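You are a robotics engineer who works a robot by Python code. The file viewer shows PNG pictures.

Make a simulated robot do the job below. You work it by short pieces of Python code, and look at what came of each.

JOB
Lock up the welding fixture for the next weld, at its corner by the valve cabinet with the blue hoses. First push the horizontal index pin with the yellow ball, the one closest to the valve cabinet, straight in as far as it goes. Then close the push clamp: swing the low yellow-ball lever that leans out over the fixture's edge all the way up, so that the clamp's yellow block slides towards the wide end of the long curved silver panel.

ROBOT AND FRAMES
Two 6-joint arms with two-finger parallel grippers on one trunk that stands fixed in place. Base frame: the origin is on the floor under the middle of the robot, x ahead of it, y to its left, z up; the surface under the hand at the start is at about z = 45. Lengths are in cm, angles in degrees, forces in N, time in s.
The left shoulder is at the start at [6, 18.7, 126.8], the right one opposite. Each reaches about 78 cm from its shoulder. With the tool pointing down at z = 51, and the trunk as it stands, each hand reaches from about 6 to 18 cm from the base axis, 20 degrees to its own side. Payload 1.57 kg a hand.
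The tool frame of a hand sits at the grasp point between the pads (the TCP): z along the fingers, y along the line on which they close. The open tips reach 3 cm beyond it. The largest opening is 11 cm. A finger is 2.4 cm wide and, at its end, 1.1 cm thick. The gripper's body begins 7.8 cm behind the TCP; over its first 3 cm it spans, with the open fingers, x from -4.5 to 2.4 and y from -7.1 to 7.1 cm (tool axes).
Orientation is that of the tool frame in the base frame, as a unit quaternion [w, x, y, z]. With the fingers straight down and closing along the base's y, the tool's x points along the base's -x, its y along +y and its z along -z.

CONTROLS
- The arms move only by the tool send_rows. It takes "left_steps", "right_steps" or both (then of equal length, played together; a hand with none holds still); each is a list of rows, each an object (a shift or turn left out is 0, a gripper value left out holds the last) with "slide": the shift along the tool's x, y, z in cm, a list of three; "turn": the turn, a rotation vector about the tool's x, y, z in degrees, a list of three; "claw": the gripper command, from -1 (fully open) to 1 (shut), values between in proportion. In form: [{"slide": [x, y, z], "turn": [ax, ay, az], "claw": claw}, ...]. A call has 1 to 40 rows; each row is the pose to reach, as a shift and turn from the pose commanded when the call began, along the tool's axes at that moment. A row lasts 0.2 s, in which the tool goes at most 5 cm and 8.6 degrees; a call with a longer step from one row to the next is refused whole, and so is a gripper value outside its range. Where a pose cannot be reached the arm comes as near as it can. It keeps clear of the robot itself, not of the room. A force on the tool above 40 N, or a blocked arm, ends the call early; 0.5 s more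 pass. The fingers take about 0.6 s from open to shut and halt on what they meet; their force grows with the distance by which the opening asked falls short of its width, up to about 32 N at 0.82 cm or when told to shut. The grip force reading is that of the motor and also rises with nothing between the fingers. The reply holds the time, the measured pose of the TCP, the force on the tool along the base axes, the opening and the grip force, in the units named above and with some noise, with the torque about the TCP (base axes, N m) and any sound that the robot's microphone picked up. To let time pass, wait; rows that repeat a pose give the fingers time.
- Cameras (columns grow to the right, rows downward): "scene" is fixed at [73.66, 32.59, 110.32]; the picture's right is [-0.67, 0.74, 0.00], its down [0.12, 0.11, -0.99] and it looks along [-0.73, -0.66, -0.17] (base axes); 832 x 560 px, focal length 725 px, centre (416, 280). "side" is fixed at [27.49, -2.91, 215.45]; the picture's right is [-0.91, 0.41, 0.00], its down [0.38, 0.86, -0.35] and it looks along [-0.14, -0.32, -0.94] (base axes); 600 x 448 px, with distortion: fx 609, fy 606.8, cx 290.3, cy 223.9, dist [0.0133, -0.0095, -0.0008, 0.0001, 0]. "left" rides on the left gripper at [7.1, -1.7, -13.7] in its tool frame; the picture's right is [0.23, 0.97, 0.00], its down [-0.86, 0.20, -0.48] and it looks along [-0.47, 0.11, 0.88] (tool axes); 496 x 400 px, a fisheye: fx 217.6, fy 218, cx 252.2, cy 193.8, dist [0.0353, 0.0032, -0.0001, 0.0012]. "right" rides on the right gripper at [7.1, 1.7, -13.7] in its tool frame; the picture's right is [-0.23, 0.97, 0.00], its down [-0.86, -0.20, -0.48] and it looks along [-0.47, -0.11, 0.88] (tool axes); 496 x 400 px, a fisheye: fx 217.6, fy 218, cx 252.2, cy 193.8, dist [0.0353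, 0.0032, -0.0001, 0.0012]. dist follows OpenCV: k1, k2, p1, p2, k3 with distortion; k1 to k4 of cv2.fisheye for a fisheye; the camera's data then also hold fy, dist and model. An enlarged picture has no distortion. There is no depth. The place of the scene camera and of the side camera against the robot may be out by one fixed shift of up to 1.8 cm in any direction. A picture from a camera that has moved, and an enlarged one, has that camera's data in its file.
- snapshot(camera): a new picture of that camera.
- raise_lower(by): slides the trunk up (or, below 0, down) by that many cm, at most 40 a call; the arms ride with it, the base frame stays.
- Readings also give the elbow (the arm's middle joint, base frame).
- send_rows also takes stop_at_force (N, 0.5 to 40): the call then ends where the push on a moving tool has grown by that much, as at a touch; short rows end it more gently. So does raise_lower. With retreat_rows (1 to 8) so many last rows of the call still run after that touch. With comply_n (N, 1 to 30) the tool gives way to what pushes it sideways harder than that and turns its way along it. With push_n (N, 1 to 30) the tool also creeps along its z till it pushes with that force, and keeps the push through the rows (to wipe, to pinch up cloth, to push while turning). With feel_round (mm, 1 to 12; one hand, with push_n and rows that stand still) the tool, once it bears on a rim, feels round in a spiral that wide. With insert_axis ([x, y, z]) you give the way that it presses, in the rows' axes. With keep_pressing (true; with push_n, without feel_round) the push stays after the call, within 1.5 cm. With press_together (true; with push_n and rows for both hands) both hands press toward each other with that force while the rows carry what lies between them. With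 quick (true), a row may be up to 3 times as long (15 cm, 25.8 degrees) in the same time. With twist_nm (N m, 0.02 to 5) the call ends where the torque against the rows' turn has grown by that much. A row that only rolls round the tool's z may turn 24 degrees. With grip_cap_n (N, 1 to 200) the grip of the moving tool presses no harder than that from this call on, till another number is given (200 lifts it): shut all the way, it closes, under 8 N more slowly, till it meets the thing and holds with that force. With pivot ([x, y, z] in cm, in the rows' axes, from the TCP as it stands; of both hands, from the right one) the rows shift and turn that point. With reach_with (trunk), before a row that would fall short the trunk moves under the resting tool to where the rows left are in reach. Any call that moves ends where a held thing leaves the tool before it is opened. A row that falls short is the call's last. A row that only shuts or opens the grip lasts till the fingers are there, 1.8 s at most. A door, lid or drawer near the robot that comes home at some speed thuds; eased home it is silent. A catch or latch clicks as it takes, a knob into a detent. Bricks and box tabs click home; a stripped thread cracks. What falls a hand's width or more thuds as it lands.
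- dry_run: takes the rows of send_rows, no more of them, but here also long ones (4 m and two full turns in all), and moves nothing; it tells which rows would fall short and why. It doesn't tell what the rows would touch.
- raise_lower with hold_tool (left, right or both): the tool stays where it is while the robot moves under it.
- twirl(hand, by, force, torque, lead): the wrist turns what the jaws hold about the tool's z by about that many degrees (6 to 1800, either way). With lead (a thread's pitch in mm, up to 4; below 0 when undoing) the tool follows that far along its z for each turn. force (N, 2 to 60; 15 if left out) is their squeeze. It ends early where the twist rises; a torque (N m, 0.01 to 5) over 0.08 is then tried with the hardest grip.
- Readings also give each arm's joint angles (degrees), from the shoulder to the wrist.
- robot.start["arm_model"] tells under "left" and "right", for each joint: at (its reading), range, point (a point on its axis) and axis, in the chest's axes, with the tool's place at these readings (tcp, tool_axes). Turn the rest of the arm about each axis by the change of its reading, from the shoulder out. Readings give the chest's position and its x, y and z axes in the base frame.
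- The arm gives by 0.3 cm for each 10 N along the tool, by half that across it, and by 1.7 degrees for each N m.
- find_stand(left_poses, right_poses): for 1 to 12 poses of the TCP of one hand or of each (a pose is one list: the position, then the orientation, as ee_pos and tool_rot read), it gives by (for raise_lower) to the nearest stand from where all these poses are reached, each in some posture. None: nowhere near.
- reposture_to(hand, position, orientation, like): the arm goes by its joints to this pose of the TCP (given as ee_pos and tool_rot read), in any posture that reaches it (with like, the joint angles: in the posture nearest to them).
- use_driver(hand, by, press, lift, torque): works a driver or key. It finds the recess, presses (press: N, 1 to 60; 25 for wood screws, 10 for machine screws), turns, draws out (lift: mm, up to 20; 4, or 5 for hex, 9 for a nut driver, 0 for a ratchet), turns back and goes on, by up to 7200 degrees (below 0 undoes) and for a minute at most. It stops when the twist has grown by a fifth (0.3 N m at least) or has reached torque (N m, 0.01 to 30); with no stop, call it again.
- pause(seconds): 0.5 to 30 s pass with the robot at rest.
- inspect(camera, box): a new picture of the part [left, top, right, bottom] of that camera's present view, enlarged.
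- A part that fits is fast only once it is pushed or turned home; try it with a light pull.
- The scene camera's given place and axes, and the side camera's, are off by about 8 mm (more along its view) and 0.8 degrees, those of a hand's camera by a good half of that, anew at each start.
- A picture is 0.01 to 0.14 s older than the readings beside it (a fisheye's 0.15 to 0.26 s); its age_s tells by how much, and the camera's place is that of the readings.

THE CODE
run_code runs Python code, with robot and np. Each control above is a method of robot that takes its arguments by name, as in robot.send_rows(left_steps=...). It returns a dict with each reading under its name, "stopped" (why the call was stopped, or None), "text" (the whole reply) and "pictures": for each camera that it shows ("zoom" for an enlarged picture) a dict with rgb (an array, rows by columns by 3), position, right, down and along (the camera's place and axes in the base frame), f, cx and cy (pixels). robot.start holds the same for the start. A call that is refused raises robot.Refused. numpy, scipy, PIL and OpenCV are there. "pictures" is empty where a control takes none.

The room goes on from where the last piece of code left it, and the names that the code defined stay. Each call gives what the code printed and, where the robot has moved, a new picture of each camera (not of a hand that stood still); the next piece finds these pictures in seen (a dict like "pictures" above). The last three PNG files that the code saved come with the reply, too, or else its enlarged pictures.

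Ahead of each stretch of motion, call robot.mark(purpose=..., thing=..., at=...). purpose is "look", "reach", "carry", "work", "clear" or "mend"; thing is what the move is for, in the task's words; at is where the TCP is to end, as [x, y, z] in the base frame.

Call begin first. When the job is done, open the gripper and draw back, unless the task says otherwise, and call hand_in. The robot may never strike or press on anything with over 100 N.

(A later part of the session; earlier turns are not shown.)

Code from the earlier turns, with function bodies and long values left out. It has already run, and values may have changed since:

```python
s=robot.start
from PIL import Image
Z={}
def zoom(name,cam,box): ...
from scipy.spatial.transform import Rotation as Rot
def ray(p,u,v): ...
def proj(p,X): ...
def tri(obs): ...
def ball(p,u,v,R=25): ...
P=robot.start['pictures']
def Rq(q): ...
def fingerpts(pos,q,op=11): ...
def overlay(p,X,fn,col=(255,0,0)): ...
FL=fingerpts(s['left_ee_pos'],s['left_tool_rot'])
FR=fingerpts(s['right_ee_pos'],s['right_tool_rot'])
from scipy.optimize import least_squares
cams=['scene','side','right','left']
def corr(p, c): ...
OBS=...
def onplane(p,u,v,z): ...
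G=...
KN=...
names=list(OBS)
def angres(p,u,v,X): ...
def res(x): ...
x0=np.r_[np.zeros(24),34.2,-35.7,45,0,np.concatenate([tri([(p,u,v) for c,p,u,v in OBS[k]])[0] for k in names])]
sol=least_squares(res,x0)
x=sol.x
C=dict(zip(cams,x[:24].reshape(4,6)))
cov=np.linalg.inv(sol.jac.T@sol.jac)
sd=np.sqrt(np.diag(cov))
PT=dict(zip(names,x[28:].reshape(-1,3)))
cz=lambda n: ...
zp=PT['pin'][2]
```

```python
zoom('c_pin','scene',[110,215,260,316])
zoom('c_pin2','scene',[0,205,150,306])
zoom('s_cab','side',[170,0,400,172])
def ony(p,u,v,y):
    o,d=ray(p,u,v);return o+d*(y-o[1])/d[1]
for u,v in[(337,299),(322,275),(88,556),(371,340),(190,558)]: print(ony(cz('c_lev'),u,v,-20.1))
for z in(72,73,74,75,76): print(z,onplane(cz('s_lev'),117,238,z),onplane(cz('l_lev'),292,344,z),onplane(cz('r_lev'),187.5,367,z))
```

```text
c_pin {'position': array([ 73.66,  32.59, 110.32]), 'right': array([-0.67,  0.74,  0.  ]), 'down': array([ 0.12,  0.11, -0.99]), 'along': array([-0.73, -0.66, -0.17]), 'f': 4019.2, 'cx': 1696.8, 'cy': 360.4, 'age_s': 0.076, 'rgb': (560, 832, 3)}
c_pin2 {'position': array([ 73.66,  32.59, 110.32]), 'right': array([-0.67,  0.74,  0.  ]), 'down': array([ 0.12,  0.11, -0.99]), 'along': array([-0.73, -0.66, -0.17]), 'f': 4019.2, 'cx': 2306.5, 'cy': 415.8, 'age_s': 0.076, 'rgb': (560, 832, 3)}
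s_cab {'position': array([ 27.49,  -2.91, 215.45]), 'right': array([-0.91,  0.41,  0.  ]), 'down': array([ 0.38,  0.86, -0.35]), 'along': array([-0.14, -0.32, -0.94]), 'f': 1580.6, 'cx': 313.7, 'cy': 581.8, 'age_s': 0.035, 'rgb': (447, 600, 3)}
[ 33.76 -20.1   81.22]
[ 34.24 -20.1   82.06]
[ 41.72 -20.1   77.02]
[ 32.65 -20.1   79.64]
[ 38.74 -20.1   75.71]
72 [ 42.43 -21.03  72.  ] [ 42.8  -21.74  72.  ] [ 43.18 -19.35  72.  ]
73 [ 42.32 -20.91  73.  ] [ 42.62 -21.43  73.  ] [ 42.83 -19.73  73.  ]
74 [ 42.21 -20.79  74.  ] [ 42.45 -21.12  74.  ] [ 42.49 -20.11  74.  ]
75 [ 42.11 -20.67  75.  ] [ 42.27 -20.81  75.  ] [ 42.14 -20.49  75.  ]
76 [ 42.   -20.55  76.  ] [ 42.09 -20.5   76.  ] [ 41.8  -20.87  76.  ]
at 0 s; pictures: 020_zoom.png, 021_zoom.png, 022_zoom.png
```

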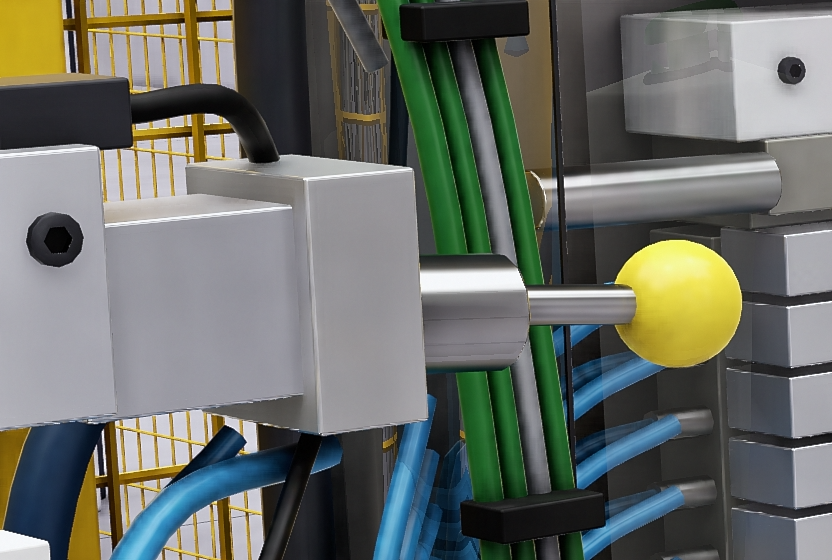

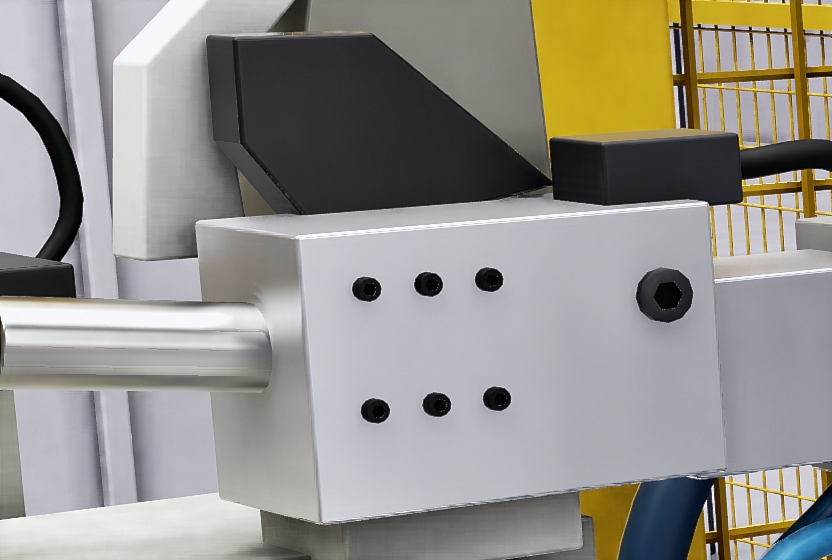

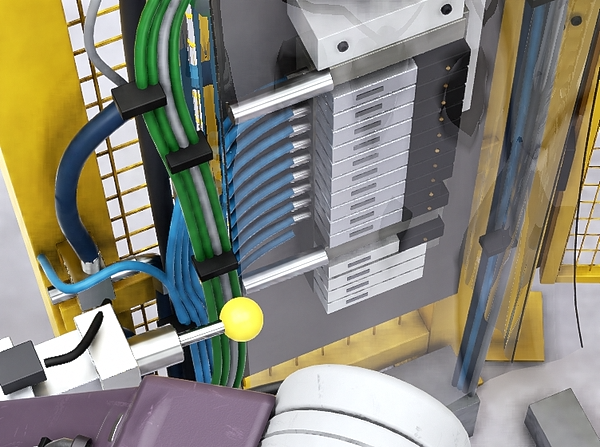

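```python
T=lambda *o:print(o[0],*tri([(cz(n),u,v) for n,u,v in o[1:]]))
T('rod step',('c_pin',510,310),('s_pin2',335,235))
T('rod at housing front',('c_pin2',250,347),('s_pin3',420,313))
T('rod tip',('c_pin2',-10,342),('s_pin3',273,362))
T('endcap top rear far',('c_pin',187,166),('s_pin2',105,185))
T('endcap top rear near',('c_pin',413,169),('s_pin2',246,291))
T('endcap top front near',('c_pin',308,178),('s_pin2',165,321))
T('housing top front far',('c_pin2',196,223),('s_pin3',386,211))
T('standoff top end',('c_pin',540,200),('s_cab',230,116))
T('standoff top base',('c_pin',775,183),('s_cab',331,82))
T('white box screw',('c_pin',791,70),('s_cab',343,46))
T('clip',('c_pin',530,505),('s_cab',216,264))
cs=corr(P['scene'],C['scene']);cd=corr(P['side'],C['side'])
print('low standoff',tri([(cs,221,401),(cz('s_cab'),242,286)]))
print('box screw2',tri([(cs,292,226),(cz('s_cab'),446,8)]))
print('hose clip',tri([(cs,336,423),(cz('s_cab'),497,241)]))
print('clamp body top near +y',tri([(cs,195,465),(cz('s_lev'),82,272)]),tri([(cs,195,465),(cz('l_lev'),305,363.5)]))
print('clamp body top near -y',tri([(cs,166,451),(cz('s_lev'),45,190)]))
print('other lever ball',tri([(cd,52,275),(corr(P['left'],C['left']),0,0)]))
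zoom('c_cab','scene',[130,0,430,200])
zoom('s_cab2','side',[300,0,600,280])
zoom('r_cab','right',[0,0,200,160])
```

```text
rod step [ 11.25 -68.16  95.33] [0.08, 0.08]
rod at housing front [ 35.02 -68.11  98.16] [0.14, 0.14]
rod tip [ 40.65 -68.1   98.8 ] [0.06, 0.06]
endcap top rear far [ 19.05 -71.27  99.83] [0.02, 0.02]
endcap top rear near [ 15.86 -64.95  99.9 ] [0.04, 0.04]
endcap top front near [ 19.01 -64.96  99.9 ] [0.02, 0.02]
housing top front far [ 34.77 -71.1  100.94] [0.0, 0.0]
standoff top end [ -1.48 -86.77  96.25] [0.17, 0.17]
standoff top base [-11.2  -86.7   96.07] [0.01, 0.01]
white box screw [-12.41 -87.08 100.02] [0.08, 0.08]
clip [  4.19 -78.53  87.43] [0.13, 0.13]
low standoff (array([ -1.76, -86.06,  67.12]), [0.91, 0.91])
box screw2 (array([-22.59, -87.34,  99.79]), [0.14, 0.14])
hose clip (array([-33.56, -87.4 ,  53.91]), [0.15, 0.15])
clamp body top near +y (array([ 43.11, -18.51,  86.52]), [0.11, 0.11]) (array([ 42.91, -16.64,  86.65]), [1.31, 1.31])
clamp body top near -y (array([ 43.35, -22.87,  86.67]), [0.03, 0.03])
other lever ball (array([ 39.12, -34.57, 117.79]), [14.88, 14.88])
c_cab {'position': array([ 73.66,  32.59, 110.32]), 'right': array([-0.67,  0.74,  0.  ]), 'down': array([ 0.12,  0.11, -0.99]), 'along': array([-0.73, -0.66, -0.17]), 'f': 2010.4, 'cx': 793.2, 'cy': 776.5, 'age_s': 0.076, 'rgb': (560, 832, 3)}
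s_cab2 {'position': array([ 27.49,  -2.91, 215.45]), 'right': array([-0.91,  0.41,  0.  ]), 'down': array([ 0.38,  0.86, -0.35]), 'along': array([-0.14, -0.32, -0.94]), 'f': 970.1, 'cx': 106.8, 'cy': 357.0, 'age_s': 0.035, 'rgb': (447, 600, 3)}
r_cab {'position': array([ 23.6 , -40.47, 128.42]), 'right': array([0.23, 0.97, 0.  ]), 'down': array([ 0.86, -0.2 ,  0.48]), 'along': array([ 0.47, -0.11, -0.88]), 'f': 249.8, 'cx': 535.6, 'cy': 535.6, 'age_s': 0.171, 'rgb': (496, 496, 3)}
at 0 s; pictures: 023_zoom.png, 024_zoom.png, 025_zoom.png
```

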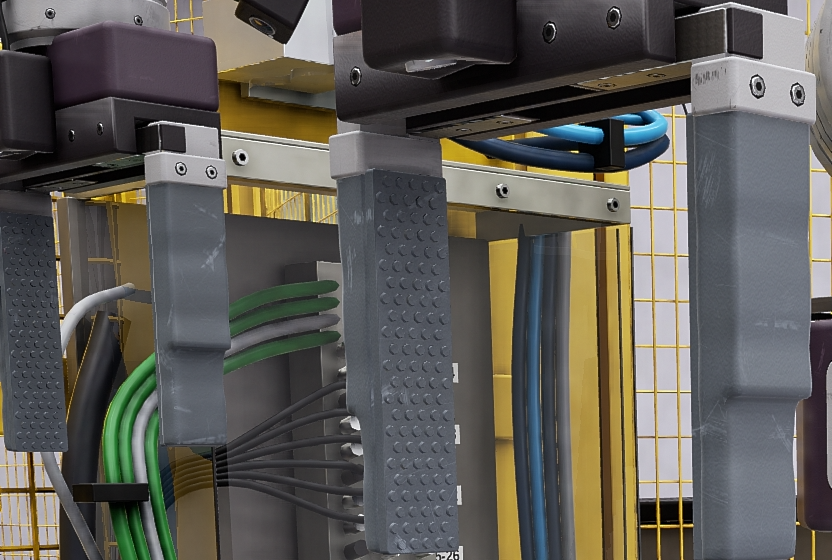

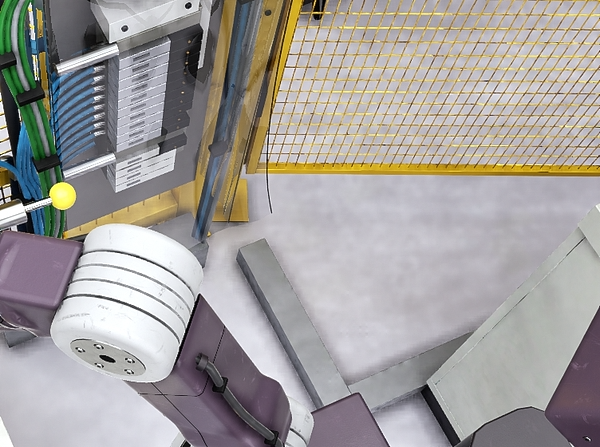

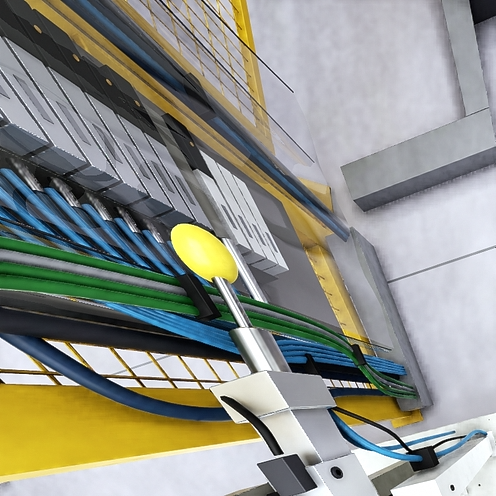

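```python
print('clip mid',tri([(cz('c_pin'),465,18),(cz('s_cab'),189,157)]))
print('clip top',tri([(cz('c_fr'),356,402),(cz('s_cab'),139,100)]))
o1,d1=ray(cz('c_pin'),560,170);
for uv in[(218,100),(235,250)]:
    o2,d2=ray(cz('s_cab'),*uv);t=np.linalg.solve(np.c_[d1[:2],-d2[:2]],(o2-o1)[:2]);print('cover edge',o2+t[1]*d2)
print('chest front', onplane(cd,322,335,116.8),onplane(cd,372,447,116.8))
def qof(R):
    q=R.as_quat();return [q[3],q[0],q[1],q[2]]
def rows(p0,R0,poses,claw=None):
    out=[]
    for i,(p,R) in enumerate(poses):
        r={'slide':[float(a) for a in R0.inv().apply(np.array(p)-p0)],'turn':[float(a) for a in np.degrees((R0.inv()*R).as_rotvec())]}
        if claw is not None: r['claw']=float(claw[i] if hasattr(claw,'__len__') else claw)
        out.append(r)
    return out
def ease(n):
    t=np.arange(1,n+1)/n;return 0.5-0.5*np.cos(np.pi*t)
def bez(pts,R0,R1,n):
    from math import comb
    pts=np.array(pts,float);k=len(pts)-1;t=np.linspace(0,1,400)
    B=sum(comb(k,i)*((1-t)**(k-i)*t**i)[:,None]*pts[i] for i in range(k+1))
    L=np.r_[0,np.cumsum(np.linalg.norm(np.diff(B,axis=0),axis=1))]
    rv=(R0.inv()*R1).as_rotvec()
    return [(np.array([np.interp(e*L[-1],L,B[:,j]) for j in range(3)]),R0*Rot.from_rotvec(rv*e)) for e in ease(n)]
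Rdown=Rq([0,0,1,0])
rp0=np.array(s['right_ee_pos']);rR0=Rq(s['right_tool_rot'])
Rpin=Rot.from_euler('x',-10,degrees=True)*Rdown;print(Rpin.as_matrix())
pre=np.array([-0.3,-68.0,95.8])
path=bez([rp0,[15,-54,115],[-1.5,-65,112],pre],rR0,Rpin,18)
for p,R in path:print(p)
rowsA=rows(rp0,rR0,path,np.clip(np.linspace(-0.8,2.6,18),-1,1))
print(robot.dry_run(right_steps=rowsA+rows(rp0,rR0,[(pre+[11,0,0],Rpin)]))['text'])
lp0=np.array(s['left_ee_pos']);lR0=Rq(s['left_tool_rot'])
H=np.array([42.1,-18.07,75.35]);B0=PT['lev'].copy()
Ry=lambda a:Rot.from_euler('y',a,degrees=True)
arc=lambda a:H+Ry(a).apply(B0-H)
for p_a,p_b in[(0,0),(-15,35),(0,40),(10,30)]:
    poses=[(B0+[0,0,8],Ry(p_a)*Rdown)]+[(arc(a),Ry(p_a+(p_b-p_a)*a/90)*Rdown) for a in range(0,91,15)]
    print(p_a,p_b,robot.dry_run(left_steps=rows(lp0,lR0,poses))['text'])
    print(robot.find_stand(left_poses=[list(p)+qof(R) for p,R in poses])['text'])
```

```text
clip mid (array([  5.02, -79.85, 102.94]), [0.05, 0.05])
clip top (array([  8.06, -81.72, 109.97]), [0.1, 0.1])
cover edge [  2.02 -79.67 109.18]
cover edge [  1.35 -80.72  84.69]
chest front [ 15.72 -16.64 116.8 ] [ 15.91   1.91 116.8 ]
[[-1.    0.    0.  ]
 [ 0.    0.98 -0.17]
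 [-0.   -0.17 -0.98]]
[ 30.35 -42.32 114.84]
[ 29.46 -42.99 114.85]
[ 28.01 -44.09 114.84]
[ 26.02 -45.57 114.79]
[ 23.58 -47.39 114.66]
[ 20.74 -49.49 114.42]
[ 17.62 -51.79 114.  ]
[ 14.32 -54.24 113.32]
[ 10.98 -56.76 112.32]
[  7.77 -59.24 110.91]
[  4.89 -61.58 109.03]
[  2.56 -63.65 106.67]
[  0.95 -65.3  104.01]
[  0.06 -66.49 101.35]
[ -0.3  -67.25  99.03]
[ -0.36 -67.7   97.26]
[ -0.32 -67.93  96.17]
[ -0.3 -68.   95.8]
every row is in reach
0 0 left hand would fall short: row 1, 2 (row 1: the arm would meet the robot's body; short by 0.4 cm and 0.0 degrees; another posture of the arm reaches the last pose; with reach_with the robot looks for a place from which the rows are in reach)
by: None
-15 35 left hand would fall short: row 1, 2, 3, 4, 7, 8 (row 1: the arm would meet the robot's body; short by 13.6 cm and 6.0 degrees; no clear posture reaches the last pose from here; with reach_with the robot looks for a place from which the rows are in reach)
by: None
0 40 left hand would fall short: row 1, 2, 7, 8 (row 1: the arm would meet the robot's body; short by 0.4 cm and 0.0 degrees; no clear posture reaches the last pose from here; with reach_with the robot looks for a place from which the rows are in reach)
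by: None
10 30 left hand would fall short: row 7, 8 (row 7: the arm is stretched; short by 4.1 cm and 3.0 degrees; no clear posture reaches the last pose from here; with reach_with the robot looks for a place from which the rows are in reach)
by: None
at 0 s; pictures: scene, side
```

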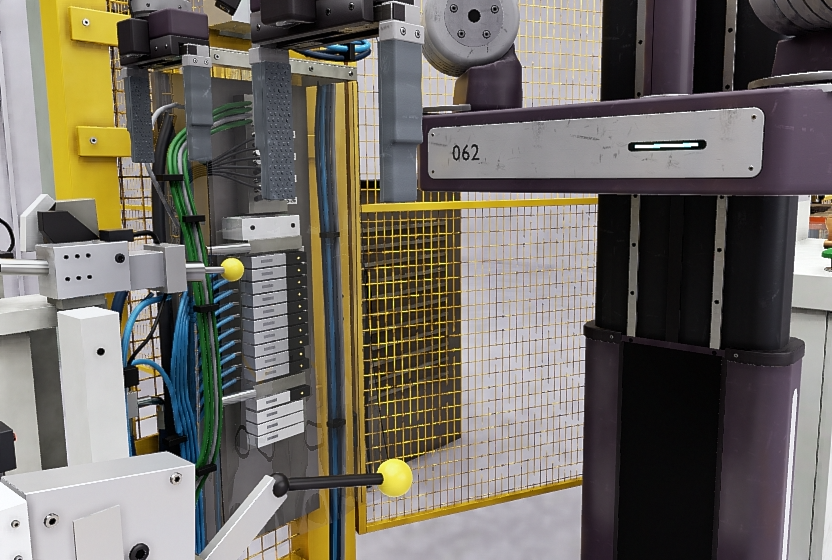

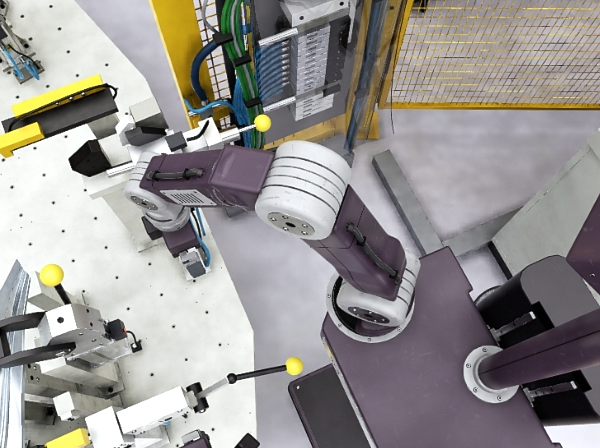

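```python
robot.mark(purpose='reach',thing='index pin with the yellow ball',at=[float(a) for a in pre])
r=robot.send_rows(right_steps=rowsA);print(r['text'])
zoom('c_p1','scene',[170,200,320,301])
zoom('s_p1','side',[220,70,350,167])
zoom('r_p1','right',[170,130,330,290])
```

```text
time_s: 4.6
left_ee_pos: [40.44, -3.93, 111.49]
left_tool_rot: [0.0, 0.0, 1.0, 0.0]
left_force: [0.2, 0.2, 0.1]
left_moment: [0.0, 0.02, -0.01]
left_opening: 11.01
left_gripper_force: 0.1
left_joint angles: [-33.0, 34.8, 0.0, 92.3, 0.1, 52.9, 32.9]
left_elbow: [21.9, 8.49, 148.28]
right_ee_pos: [-0.36, -67.95, 95.93]
right_tool_rot: [0.0, 0.001, 0.996, -0.089]
right_force: [-0.6, -1.0, 0.6]
right_moment: [-0.05, -0.01, 0.0]
right_opening: 0.04
right_gripper_force: 21.9
right_joint angles: [98.1, 61.7, 0.0, 79.4, 2.9, 28.8, -100.4]
right_elbow: [2.33, -45.2, 137.44]
right joints allow a turn about the tool's z of: [270.0, -70.0]
trunk travel left (down, up): [-79.6, 19.4]
chest position: [0.0, -0.26, 126.8]
chest axes: [[1.0, 0.0, 0.0], [0.0, 1.0, 0.0022], [0.0, -0.0022, 1.0]]
c_p1 {'position': array([ 73.66,  32.59, 110.32]), 'right': array([-0.67,  0.74,  0.  ]), 'down': array([ 0.12,  0.11, -0.99]), 'along': array([-0.73, -0.66, -0.17]), 'f': 4019.2, 'cx': 1364.1, 'cy': 443.6, 'age_s': 0.055, 'rgb': (560, 832, 3)}
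s_p1 {'position': array([ 27.49,  -2.91, 215.45]), 'right': array([-0.91,  0.41,  0.  ]), 'down': array([ 0.38,  0.86, -0.35]), 'along': array([-0.14, -0.32, -0.94]), 'f': 2800.9, 'cx': 324.3, 'cy': 709.1, 'age_s': 0.08, 'rgb': (447, 600, 3)}
r_p1 {'position': array([ -7.46, -64.11, 109.04]), 'right': array([ 0.23,  0.96, -0.17]), 'down': array([ 0.85, -0.11,  0.51]), 'along': array([ 0.47, -0.26, -0.85]), 'f': 607.7, 'cx': 255.3, 'cy': 194.1, 'age_s': 0.182, 'rgb': (496, 496, 3)}
at 5 s; pictures: scene, right, side, 037_zoom.png, 038_zoom.png, 039_zoom.png
```

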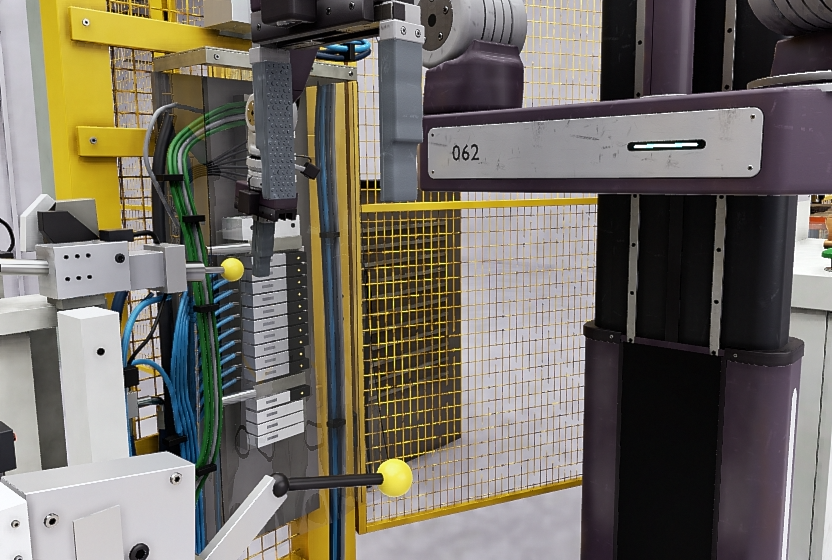

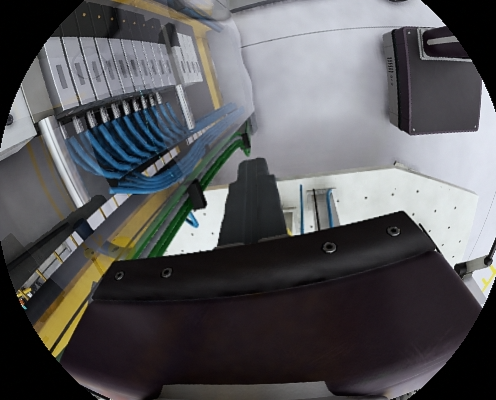

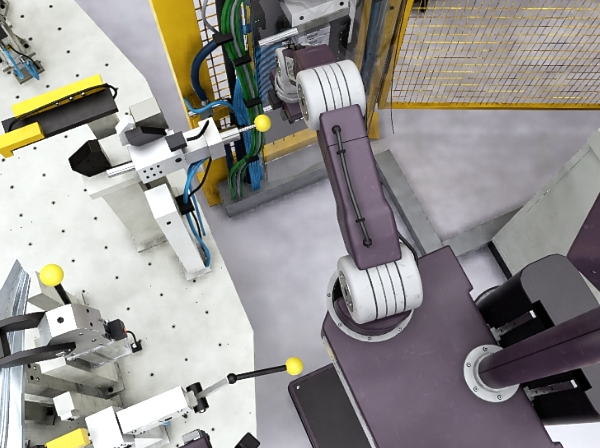

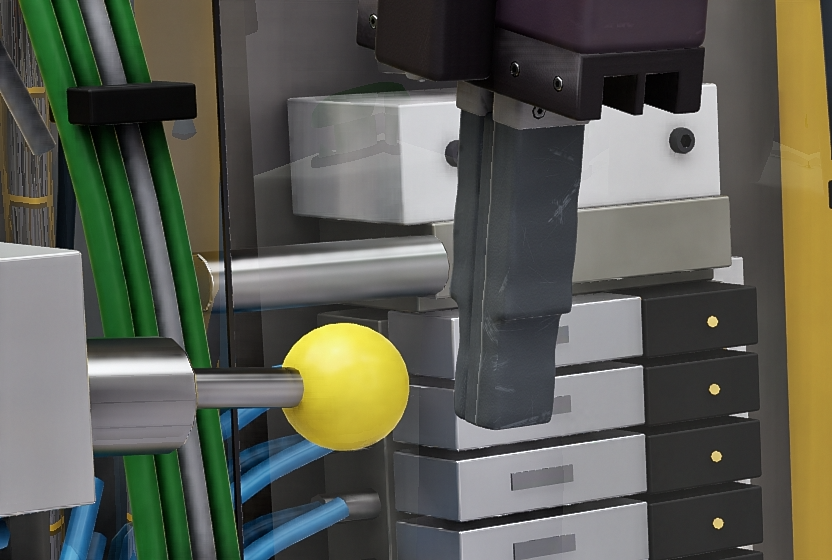

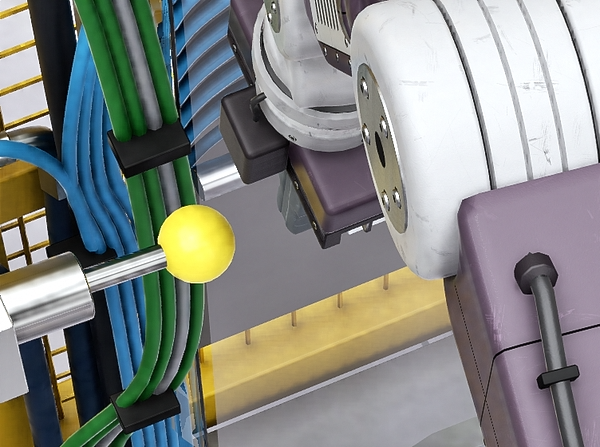

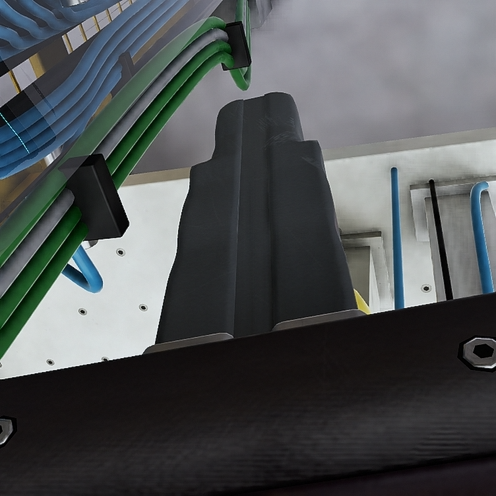

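```python
F2=fingerpts(r['right_ee_pos'],r['right_tool_rot'],0)
pts=np.vstack([F2,r['right_ee_pos'],PT['pin']])
overlay(cz('c_p1'),pts,'a.png');overlay(cz('s_p1'),pts,'b.png')
print(F2);print(proj(cz('c_p1'),pts),proj(cz('s_p1'),pts))
def outline(p,X,rad,n=24):
    w=X-p['position'];d=np.linalg.norm(w);w/=d;a=np.cross(w,[0.3,0.5,0.1]);a/=np.linalg.norm(a);b=np.cross(w,a)
    rr=rad*d/np.sqrt(d*d-rad*rad)
    return np.array([X+rr*(np.cos(t)*a+np.sin(t)*b) for t in np.arange(n)*2*np.pi/n])
overlay(cz('r_p1'),outline(cz('r_p1'),PT['pin'],1.9),'c.png')
zoom('s_before','side',[60,90,290,220])
```

```text
[[  0.84 -68.48  92.98]
 [ -1.56 -68.48  92.98]
 [  0.84 -69.57  93.17]
 [ -1.56 -69.56  93.17]
 [  0.84 -68.48  92.98]
 [ -1.56 -68.48  92.98]
 [  0.84 -67.4   92.78]
 [ -1.56 -67.4   92.78]]
[[471.71 434.47]
 [535.73 426.32]
 [450.53 424.96]
 [514.49 417.  ]
 [471.71 434.47]
 [535.73 426.32]
 [493.14 444.08]
 [557.21 435.75]
 [511.32 336.83]
 [348.05 378.46]] [[281.8  223.93]
 [326.04 206.89]
 [273.12 204.38]
 [317.33 187.41]
 [281.8  223.93]
 [326.04 206.89]
 [290.5  243.51]
 [334.77 226.41]
 [307.86 193.57]
 [196.77 243.15]]
s_before {'position': array([ 27.49,  -2.91, 215.45]), 'right': array([-0.91,  0.41,  0.  ]), 'down': array([ 0.38,  0.86, -0.35]), 'along': array([-0.14, -0.32, -0.94]), 'f': 1591.4, 'cx': 600.8, 'cy': 403.7, 'age_s': 0.08, 'rgb': (447, 600, 3)}
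at 5 s; pictures: a.png, b.png, c.png
```

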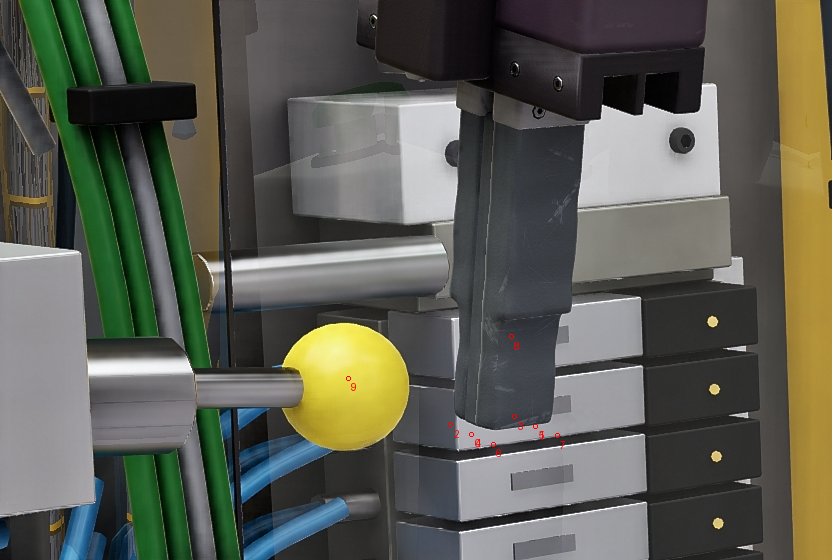

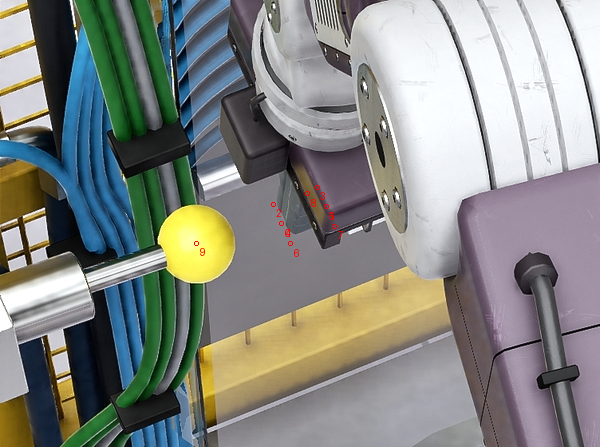

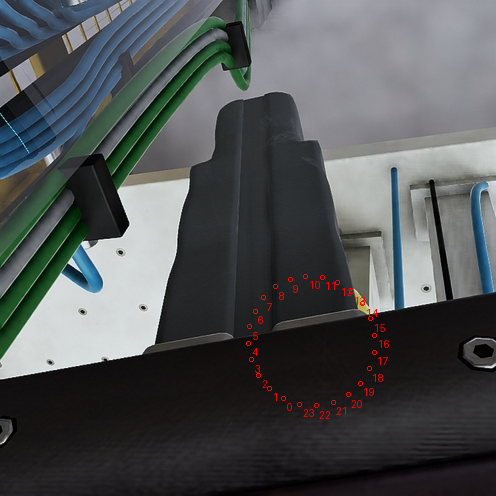

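```python
xs=list(np.linspace(-0.3,2.1,6)[1:])+list(2.1+0.26*np.arange(1,36))
poses=[(np.array([x_,-68.0,np.interp(x_,[-0.3,1.6],[95.8,95.2])]),Rpin) for x_ in xs]
robot.mark(purpose='work',thing='index pin with the yellow ball',at=[7.0,-68.0,95.2])
r=robot.send_rows(right_steps=rows(pre,Rpin,poses),stop_at_force=22);print(r['text'])
zoom('c_p2','scene',[110,215,260,316])
zoom('s_p2','side',[60,90,290,220])
```

```text
time_s: 10.0
left_ee_pos: [40.26, -3.89, 111.55]
left_tool_rot: [0.0, 0.0, 1.0, 0.0]
left_force: [-0.5, 0.6, -0.1]
left_moment: [0.03, -0.02, 0.01]
left_opening: 11.01
left_gripper_force: 0.1
left_joint angles: [-32.9, 35.0, 0.0, 92.1, 0.1, 53.0, 32.8]
left_elbow: [21.95, 8.48, 148.4]
right_ee_pos: [5.51, -67.78, 95.24]
right_tool_rot: [-0.002, 0.001, 0.996, -0.088]
right_force: [-11.7, -0.3, -0.4]
right_moment: [-0.03, 0.05, -0.03]
right_opening: 0.04
right_gripper_force: 23.0
right_joint angles: [90.2, 61.8, 0.0, 81.1, -0.6, 26.8, -89.4]
right_elbow: [5.94, -45.45, 137.5]
right joints allow a turn about the tool's z of: [260.0, -80.0]
trunk travel left (down, up): [-79.6, 19.4]
chest position: [-0.17, -0.32, 126.74]
chest axes: [[1.0, 0.0004, 0.002], [-0.0004, 1.0, 0.0021], [-0.002, -0.0021, 1.0]]
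heard: click
stopped in row 25 (right hand): the force on the tool changed by as much as was asked; the commanded pose now lies on the row's line, as far along as the tool got
c_p2 {'position': array([ 73.66,  32.59, 110.32]), 'right': array([-0.67,  0.74,  0.  ]), 'down': array([ 0.12,  0.11, -0.99]), 'along': array([-0.73, -0.66, -0.17]), 'f': 4019.2, 'cx': 1696.8, 'cy': 360.4, 'age_s': 0.039, 'rgb': (560, 832, 3)}
s_p2 {'position': array([ 27.49,  -2.91, 215.45]), 'right': array([-0.91,  0.41,  0.  ]), 'down': array([ 0.38,  0.86, -0.35]), 'along': array([-0.14, -0.32, -0.94]), 'f': 1591.4, 'cx': 600.8, 'cy': 403.7, 'age_s': 0.065, 'rgb': (447, 600, 3)}
at 10 s; pictures: scene, right, side, 043_zoom.png, 044_zoom.png
```

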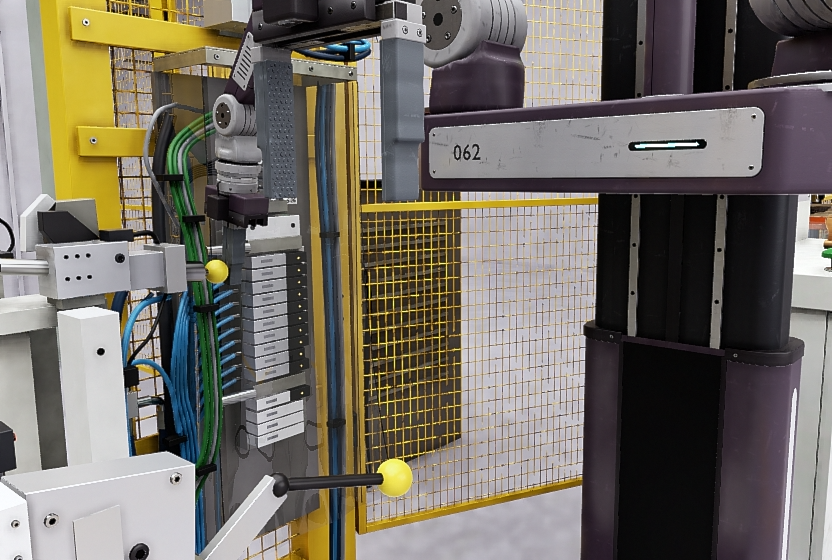

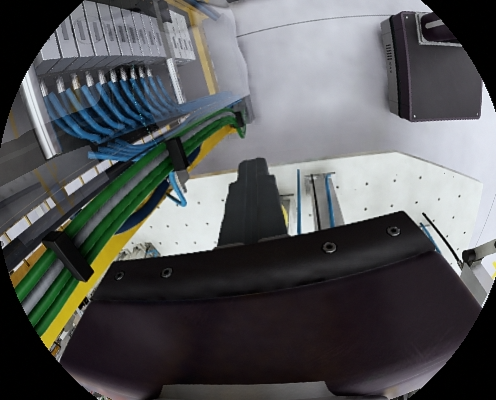

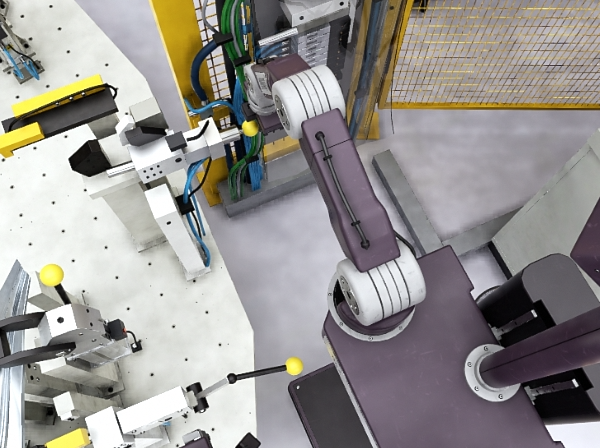

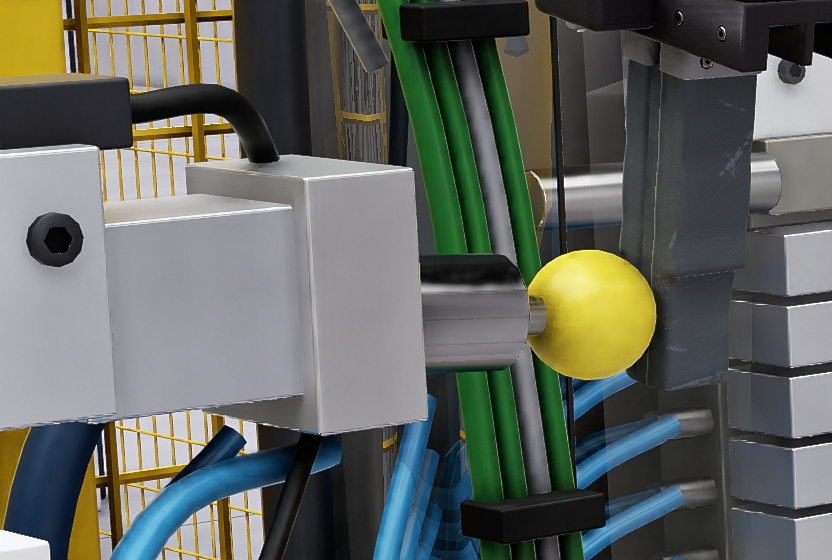

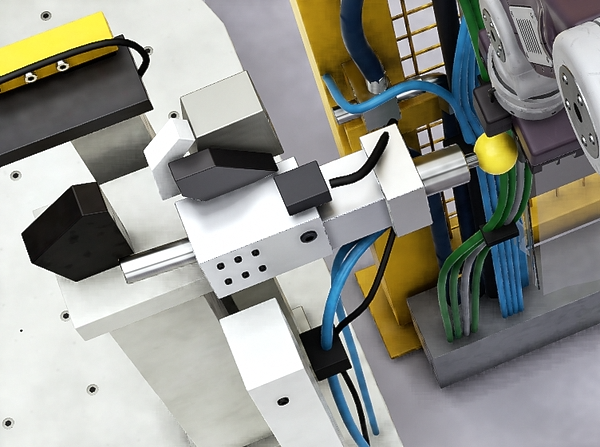

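```python
zoom('s_p3','side',[205,95,305,170])
for n,u,v in(('c_pin',678,303),('c_p2',591,314)):
    b=ball(Z[n],u,v,80);print(b,ony(cz(n),b[0],b[1],-68.05))
b=ball(Z['s_pin2'],474,188,60);print(b,onplane(cz('s_pin2'),b[0],b[1],95.1))
u,v=proj(cz('s_p3'),[8.7,-68,95.1])[0]
b=ball(Z['s_p3'],u,v,60);print(b,onplane(cz('s_p3'),b[0],b[1],95.1))
```

```text
s_p3 {'position': array([ 27.49,  -2.91, 215.45]), 'right': array([-0.91,  0.41,  0.  ]), 'down': array([ 0.38,  0.86, -0.35]), 'along': array([-0.14, -0.32, -0.94]), 'f': 3620.0, 'cx': 509.8, 'cy': 768.2, 'age_s': 0.065, 'rgb': (447, 600, 3)}
(np.float64(681.4588105540001), np.float64(301.3629422244846), np.float64(61.25290710201713)) [  5.47 -68.05  95.01]
(np.float64(596.4615648593), np.float64(311.02951269732324), np.float64(60.9115755284516)) [  8.38 -68.05  95.01]
(np.float64(474.4478838515272), np.float64(187.97794822627037), np.float64(48.20768070575327)) [  5.5  -68.06  95.1 ]
(np.float64(268.55845323741005), np.float64(199.6771582733813), np.float64(46.08430926701898)) [  8.69 -67.89  95.1 ]
at 10 s; pictures: 046_zoom.png
```

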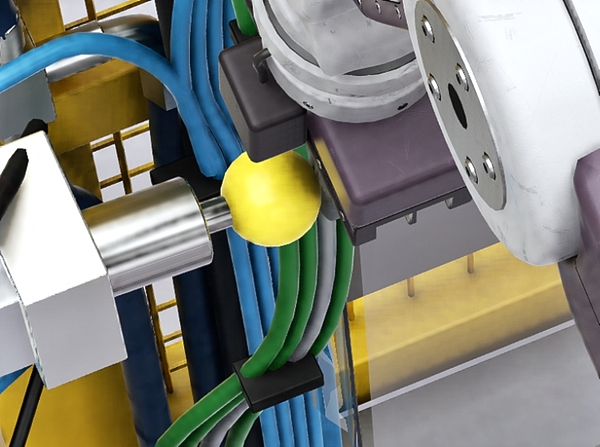

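```python
p0=np.array(r['right_ee_pos'])
robot.mark(purpose='work',thing='index pin with the yellow ball',at=[6.0,-67.8,95.2])
poses=[(p0+[0.14*i,0,0],Rpin) for i in range(1,13)]
r=robot.send_rows(right_steps=rows(p0,Rpin,poses),stop_at_force=18);print(r['text'])
zoom('c_p4','scene',[110,215,260,316])
zoom('s_p4','side',[205,95,305,170])
print(ball(Z['c_p4'],591,314,80),ball(Z['s_p4'],268,200,60))
```

```text
time_s: 12.0
left_ee_pos: [40.21, -3.89, 111.57]
left_tool_rot: [0.001, 0.0, 1.0, 0.0]
left_force: [0.1, 0.3, -0.3]
left_moment: [0.01, -0.03, 0.0]
left_opening: 11.01
left_gripper_force: 0.0
left_joint angles: [-33.0, 34.9, 0.0, 92.1, 0.1, 52.9, 32.9]
left_elbow: [22.03, 8.82, 148.27]
right_ee_pos: [5.52, -67.78, 95.25]
right_tool_rot: [-0.004, 0.004, 0.996, -0.089]
right_force: [-12.0, -0.5, -0.7]
right_moment: [0.02, 0.07, -0.01]
right_opening: 0.04
right_gripper_force: 22.8
right_joint angles: [90.1, 61.8, 0.0, 81.2, -1.3, 26.8, -88.5]
right_elbow: [5.91, -45.49, 137.63]
right joints allow a turn about the tool's z of: [260.0, -80.0]
trunk travel left (down, up): [-79.7, 19.3]
chest position: [-0.2, -0.32, 126.75]
chest axes: [[1.0, 0.0008, 0.0024], [-0.0008, 1.0, 0.0021], [-0.0024, -0.0021, 1.0]]
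stopped in row 7 (right hand): the force on the tool changed by as much as was asked; the commanded pose now lies on the row's line, as far along as the tool got
c_p4 {'position': array([ 73.66,  32.59, 110.32]), 'right': array([-0.67,  0.74,  0.  ]), 'down': array([ 0.12,  0.11, -0.99]), 'along': array([-0.73, -0.66, -0.17]), 'f': 4019.2, 'cx': 1696.8, 'cy': 360.4, 'age_s': 0.047, 'rgb': (560, 832, 3)}
s_p4 {'position': array([ 27.49,  -2.91, 215.45]), 'right': array([-0.91,  0.41,  0.  ]), 'down': array([ 0.38,  0.86, -0.35]), 'along': array([-0.14, -0.32, -0.94]), 'f': 3620.0, 'cx': 509.8, 'cy': 768.2, 'age_s': 0.072, 'rgb': (447, 600, 3)}
(np.float64(596.4081440205744), np.float64(311.0909558508358), np.float64(60.935086955988815)) (np.float64(268.6543930549319), np.float64(199.7329741056728), np.float64(46.11538083539922))
at 12 s; pictures: scene, side, 048_zoom.png, 049_zoom.png
```

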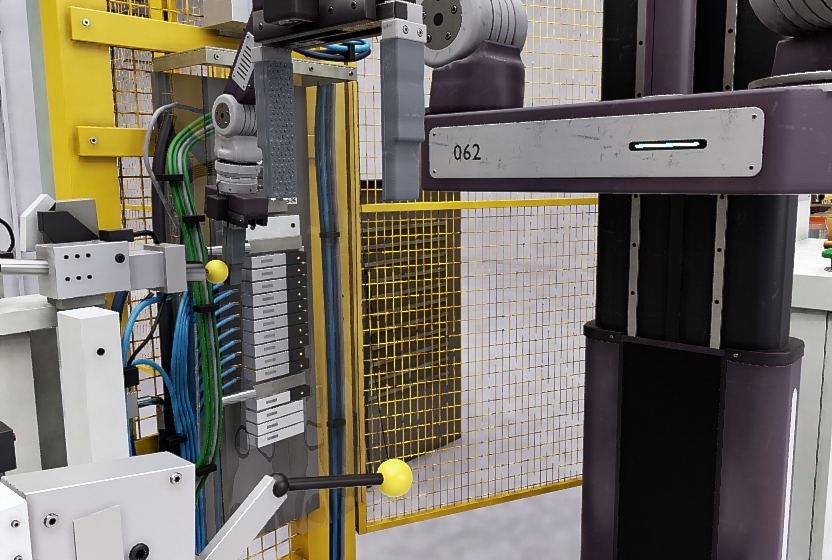

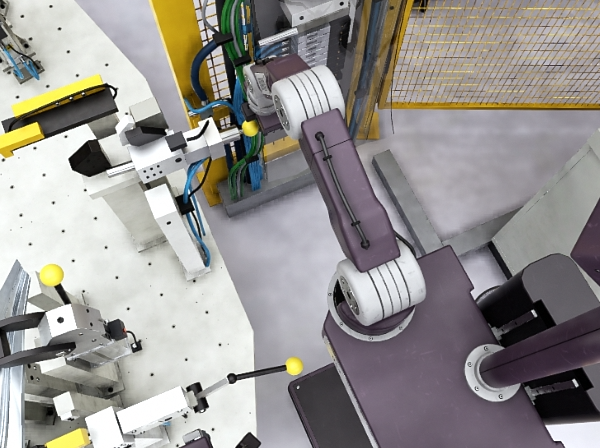

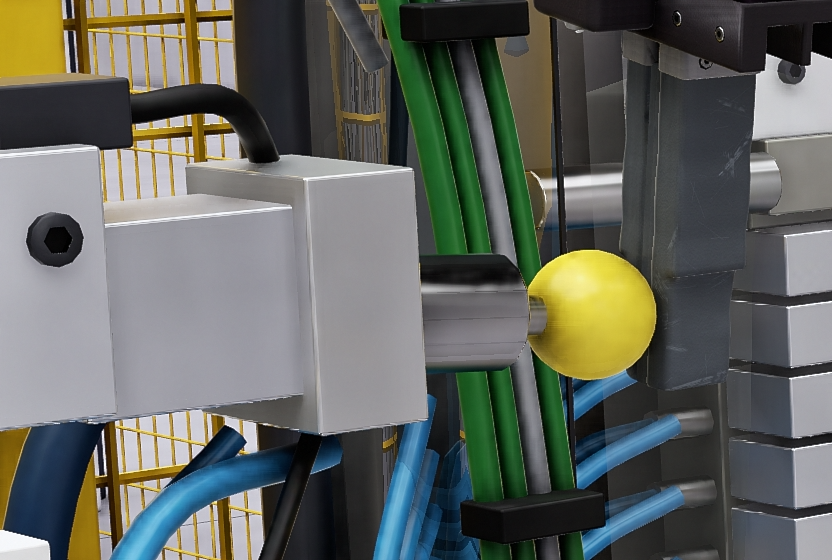

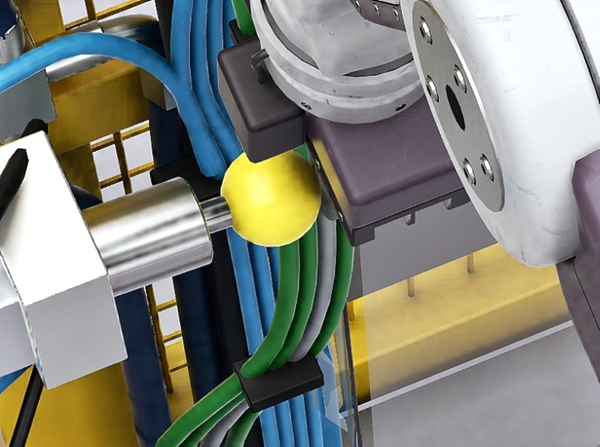

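```python
p0=np.array(r['right_ee_pos']);park=np.array([1.5,-57,108.])
path=bez([p0,p0+[-4.5,0,0],[0.5,-65,101],park],Rpin,Rpin,9)
robot.mark(purpose='clear',thing='index pin with the yellow ball',at=[float(a) for a in park])
r=robot.send_rows(right_steps=rows(p0,Rpin,path,[1,1,1,1,1,0.3,-0.4,-1,-1]));print(r['text'])
zoom('c_p5','scene',[110,215,260,316]);print(ball(Z['c_p5'],591,314,80))
lp0=np.array(r['left_ee_pos']);lR0=Rq(r['left_tool_rot'])
def grasp(a,pitch,deep=0.6):
    R=Ry(pitch)*Rdown;return arc(a)+R.apply([0,0,deep]),R
for pt in(12,15,18):
    g,Rg=grasp(0,pt);zg=Rg.apply([0,0,1]);preL=g-7*zg
    path=bez([lp0,[33,-11,106],preL-9*zg,preL],lR0,Rg,14)
    print(pt,robot.dry_run(left_steps=rows(lp0,lR0,path+[grasp(a,pt) for a in range(0,101,10)]))['text'])
```

```text
time_s: 14.3
left_ee_pos: [40.49, -3.95, 111.63]
left_tool_rot: [0.0, 0.0, 1.0, 0.001]
left_force: [0.1, 0.0, 0.4]
left_moment: [-0.02, 0.01, 0.0]
left_opening: 11.01
left_gripper_force: 0.1
left_joint angles: [-33.0, 34.9, 0.0, 92.1, 0.1, 53.0, 32.9]
left_elbow: [22.02, 8.23, 148.23]
right_ee_pos: [2.01, -57.06, 107.96]
right_tool_rot: [-0.002, -0.001, 0.996, -0.087]
right_force: [0.4, -0.5, 0.4]
right_moment: [0.01, -0.01, -0.02]
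right_opening: 10.93
right_gripper_force: 0.0
right_joint angles: [96.6, 28.4, 0.0, 115.3, 2.2, 26.3, -98.5]
right_elbow: [3.86, -35.06, 150.45]
right joints allow a turn about the tool's z of: [270.0, -70.0]
trunk travel left (down, up): [-79.7, 19.3]
chest position: [-0.03, -0.15, 126.67]
chest axes: [[1.0, 0.0, 0.0], [0.0, 1.0, 0.0017], [0.0, -0.0017, 1.0]]
c_p5 {'position': array([ 73.66,  32.59, 110.32]), 'right': array([-0.67,  0.74,  0.  ]), 'down': array([ 0.12,  0.11, -0.99]), 'along': array([-0.73, -0.66, -0.17]), 'f': 4019.2, 'cx': 1696.8, 'cy': 360.4, 'age_s': 0.069, 'rgb': (560, 832, 3)}
(np.float64(597.021027231989), np.float64(310.77318166149604), np.float64(60.77555363200492))
12 left hand would fall short: row 23, 24, 25 (row 23: the arm is stretched; short by 0.5 cm and 0.0 degrees; no clear posture reaches the last pose from here; it does with the tool turned by [-21.0, -21.0, 4.0] degrees about the base axes; with reach_with the robot looks for a place from which the rows are in reach)
15 left hand would fall short: row 23, 24, 25 (row 23: the arm is stretched; short by 1.8 cm and 0.0 degrees; no clear posture reaches the last pose from here; it does with the tool turned by [-20.0, -21.0, 6.0] degrees about the base axes; with reach_with the robot looks for a place from which the rows are in reach)
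18 left hand would fall short: row 23, 24, 25 (row 23: the arm is stretched; short by 3.1 cm and 0.0 degrees; no clear posture reaches the last pose from here; it does with the tool turned by [-20.0, -21.0, 7.0] degrees about the base axes; with reach_with the robot looks for a place from which the rows are in reach)
at 14 s; pictures: scene, right, side, 052_zoom.png
```

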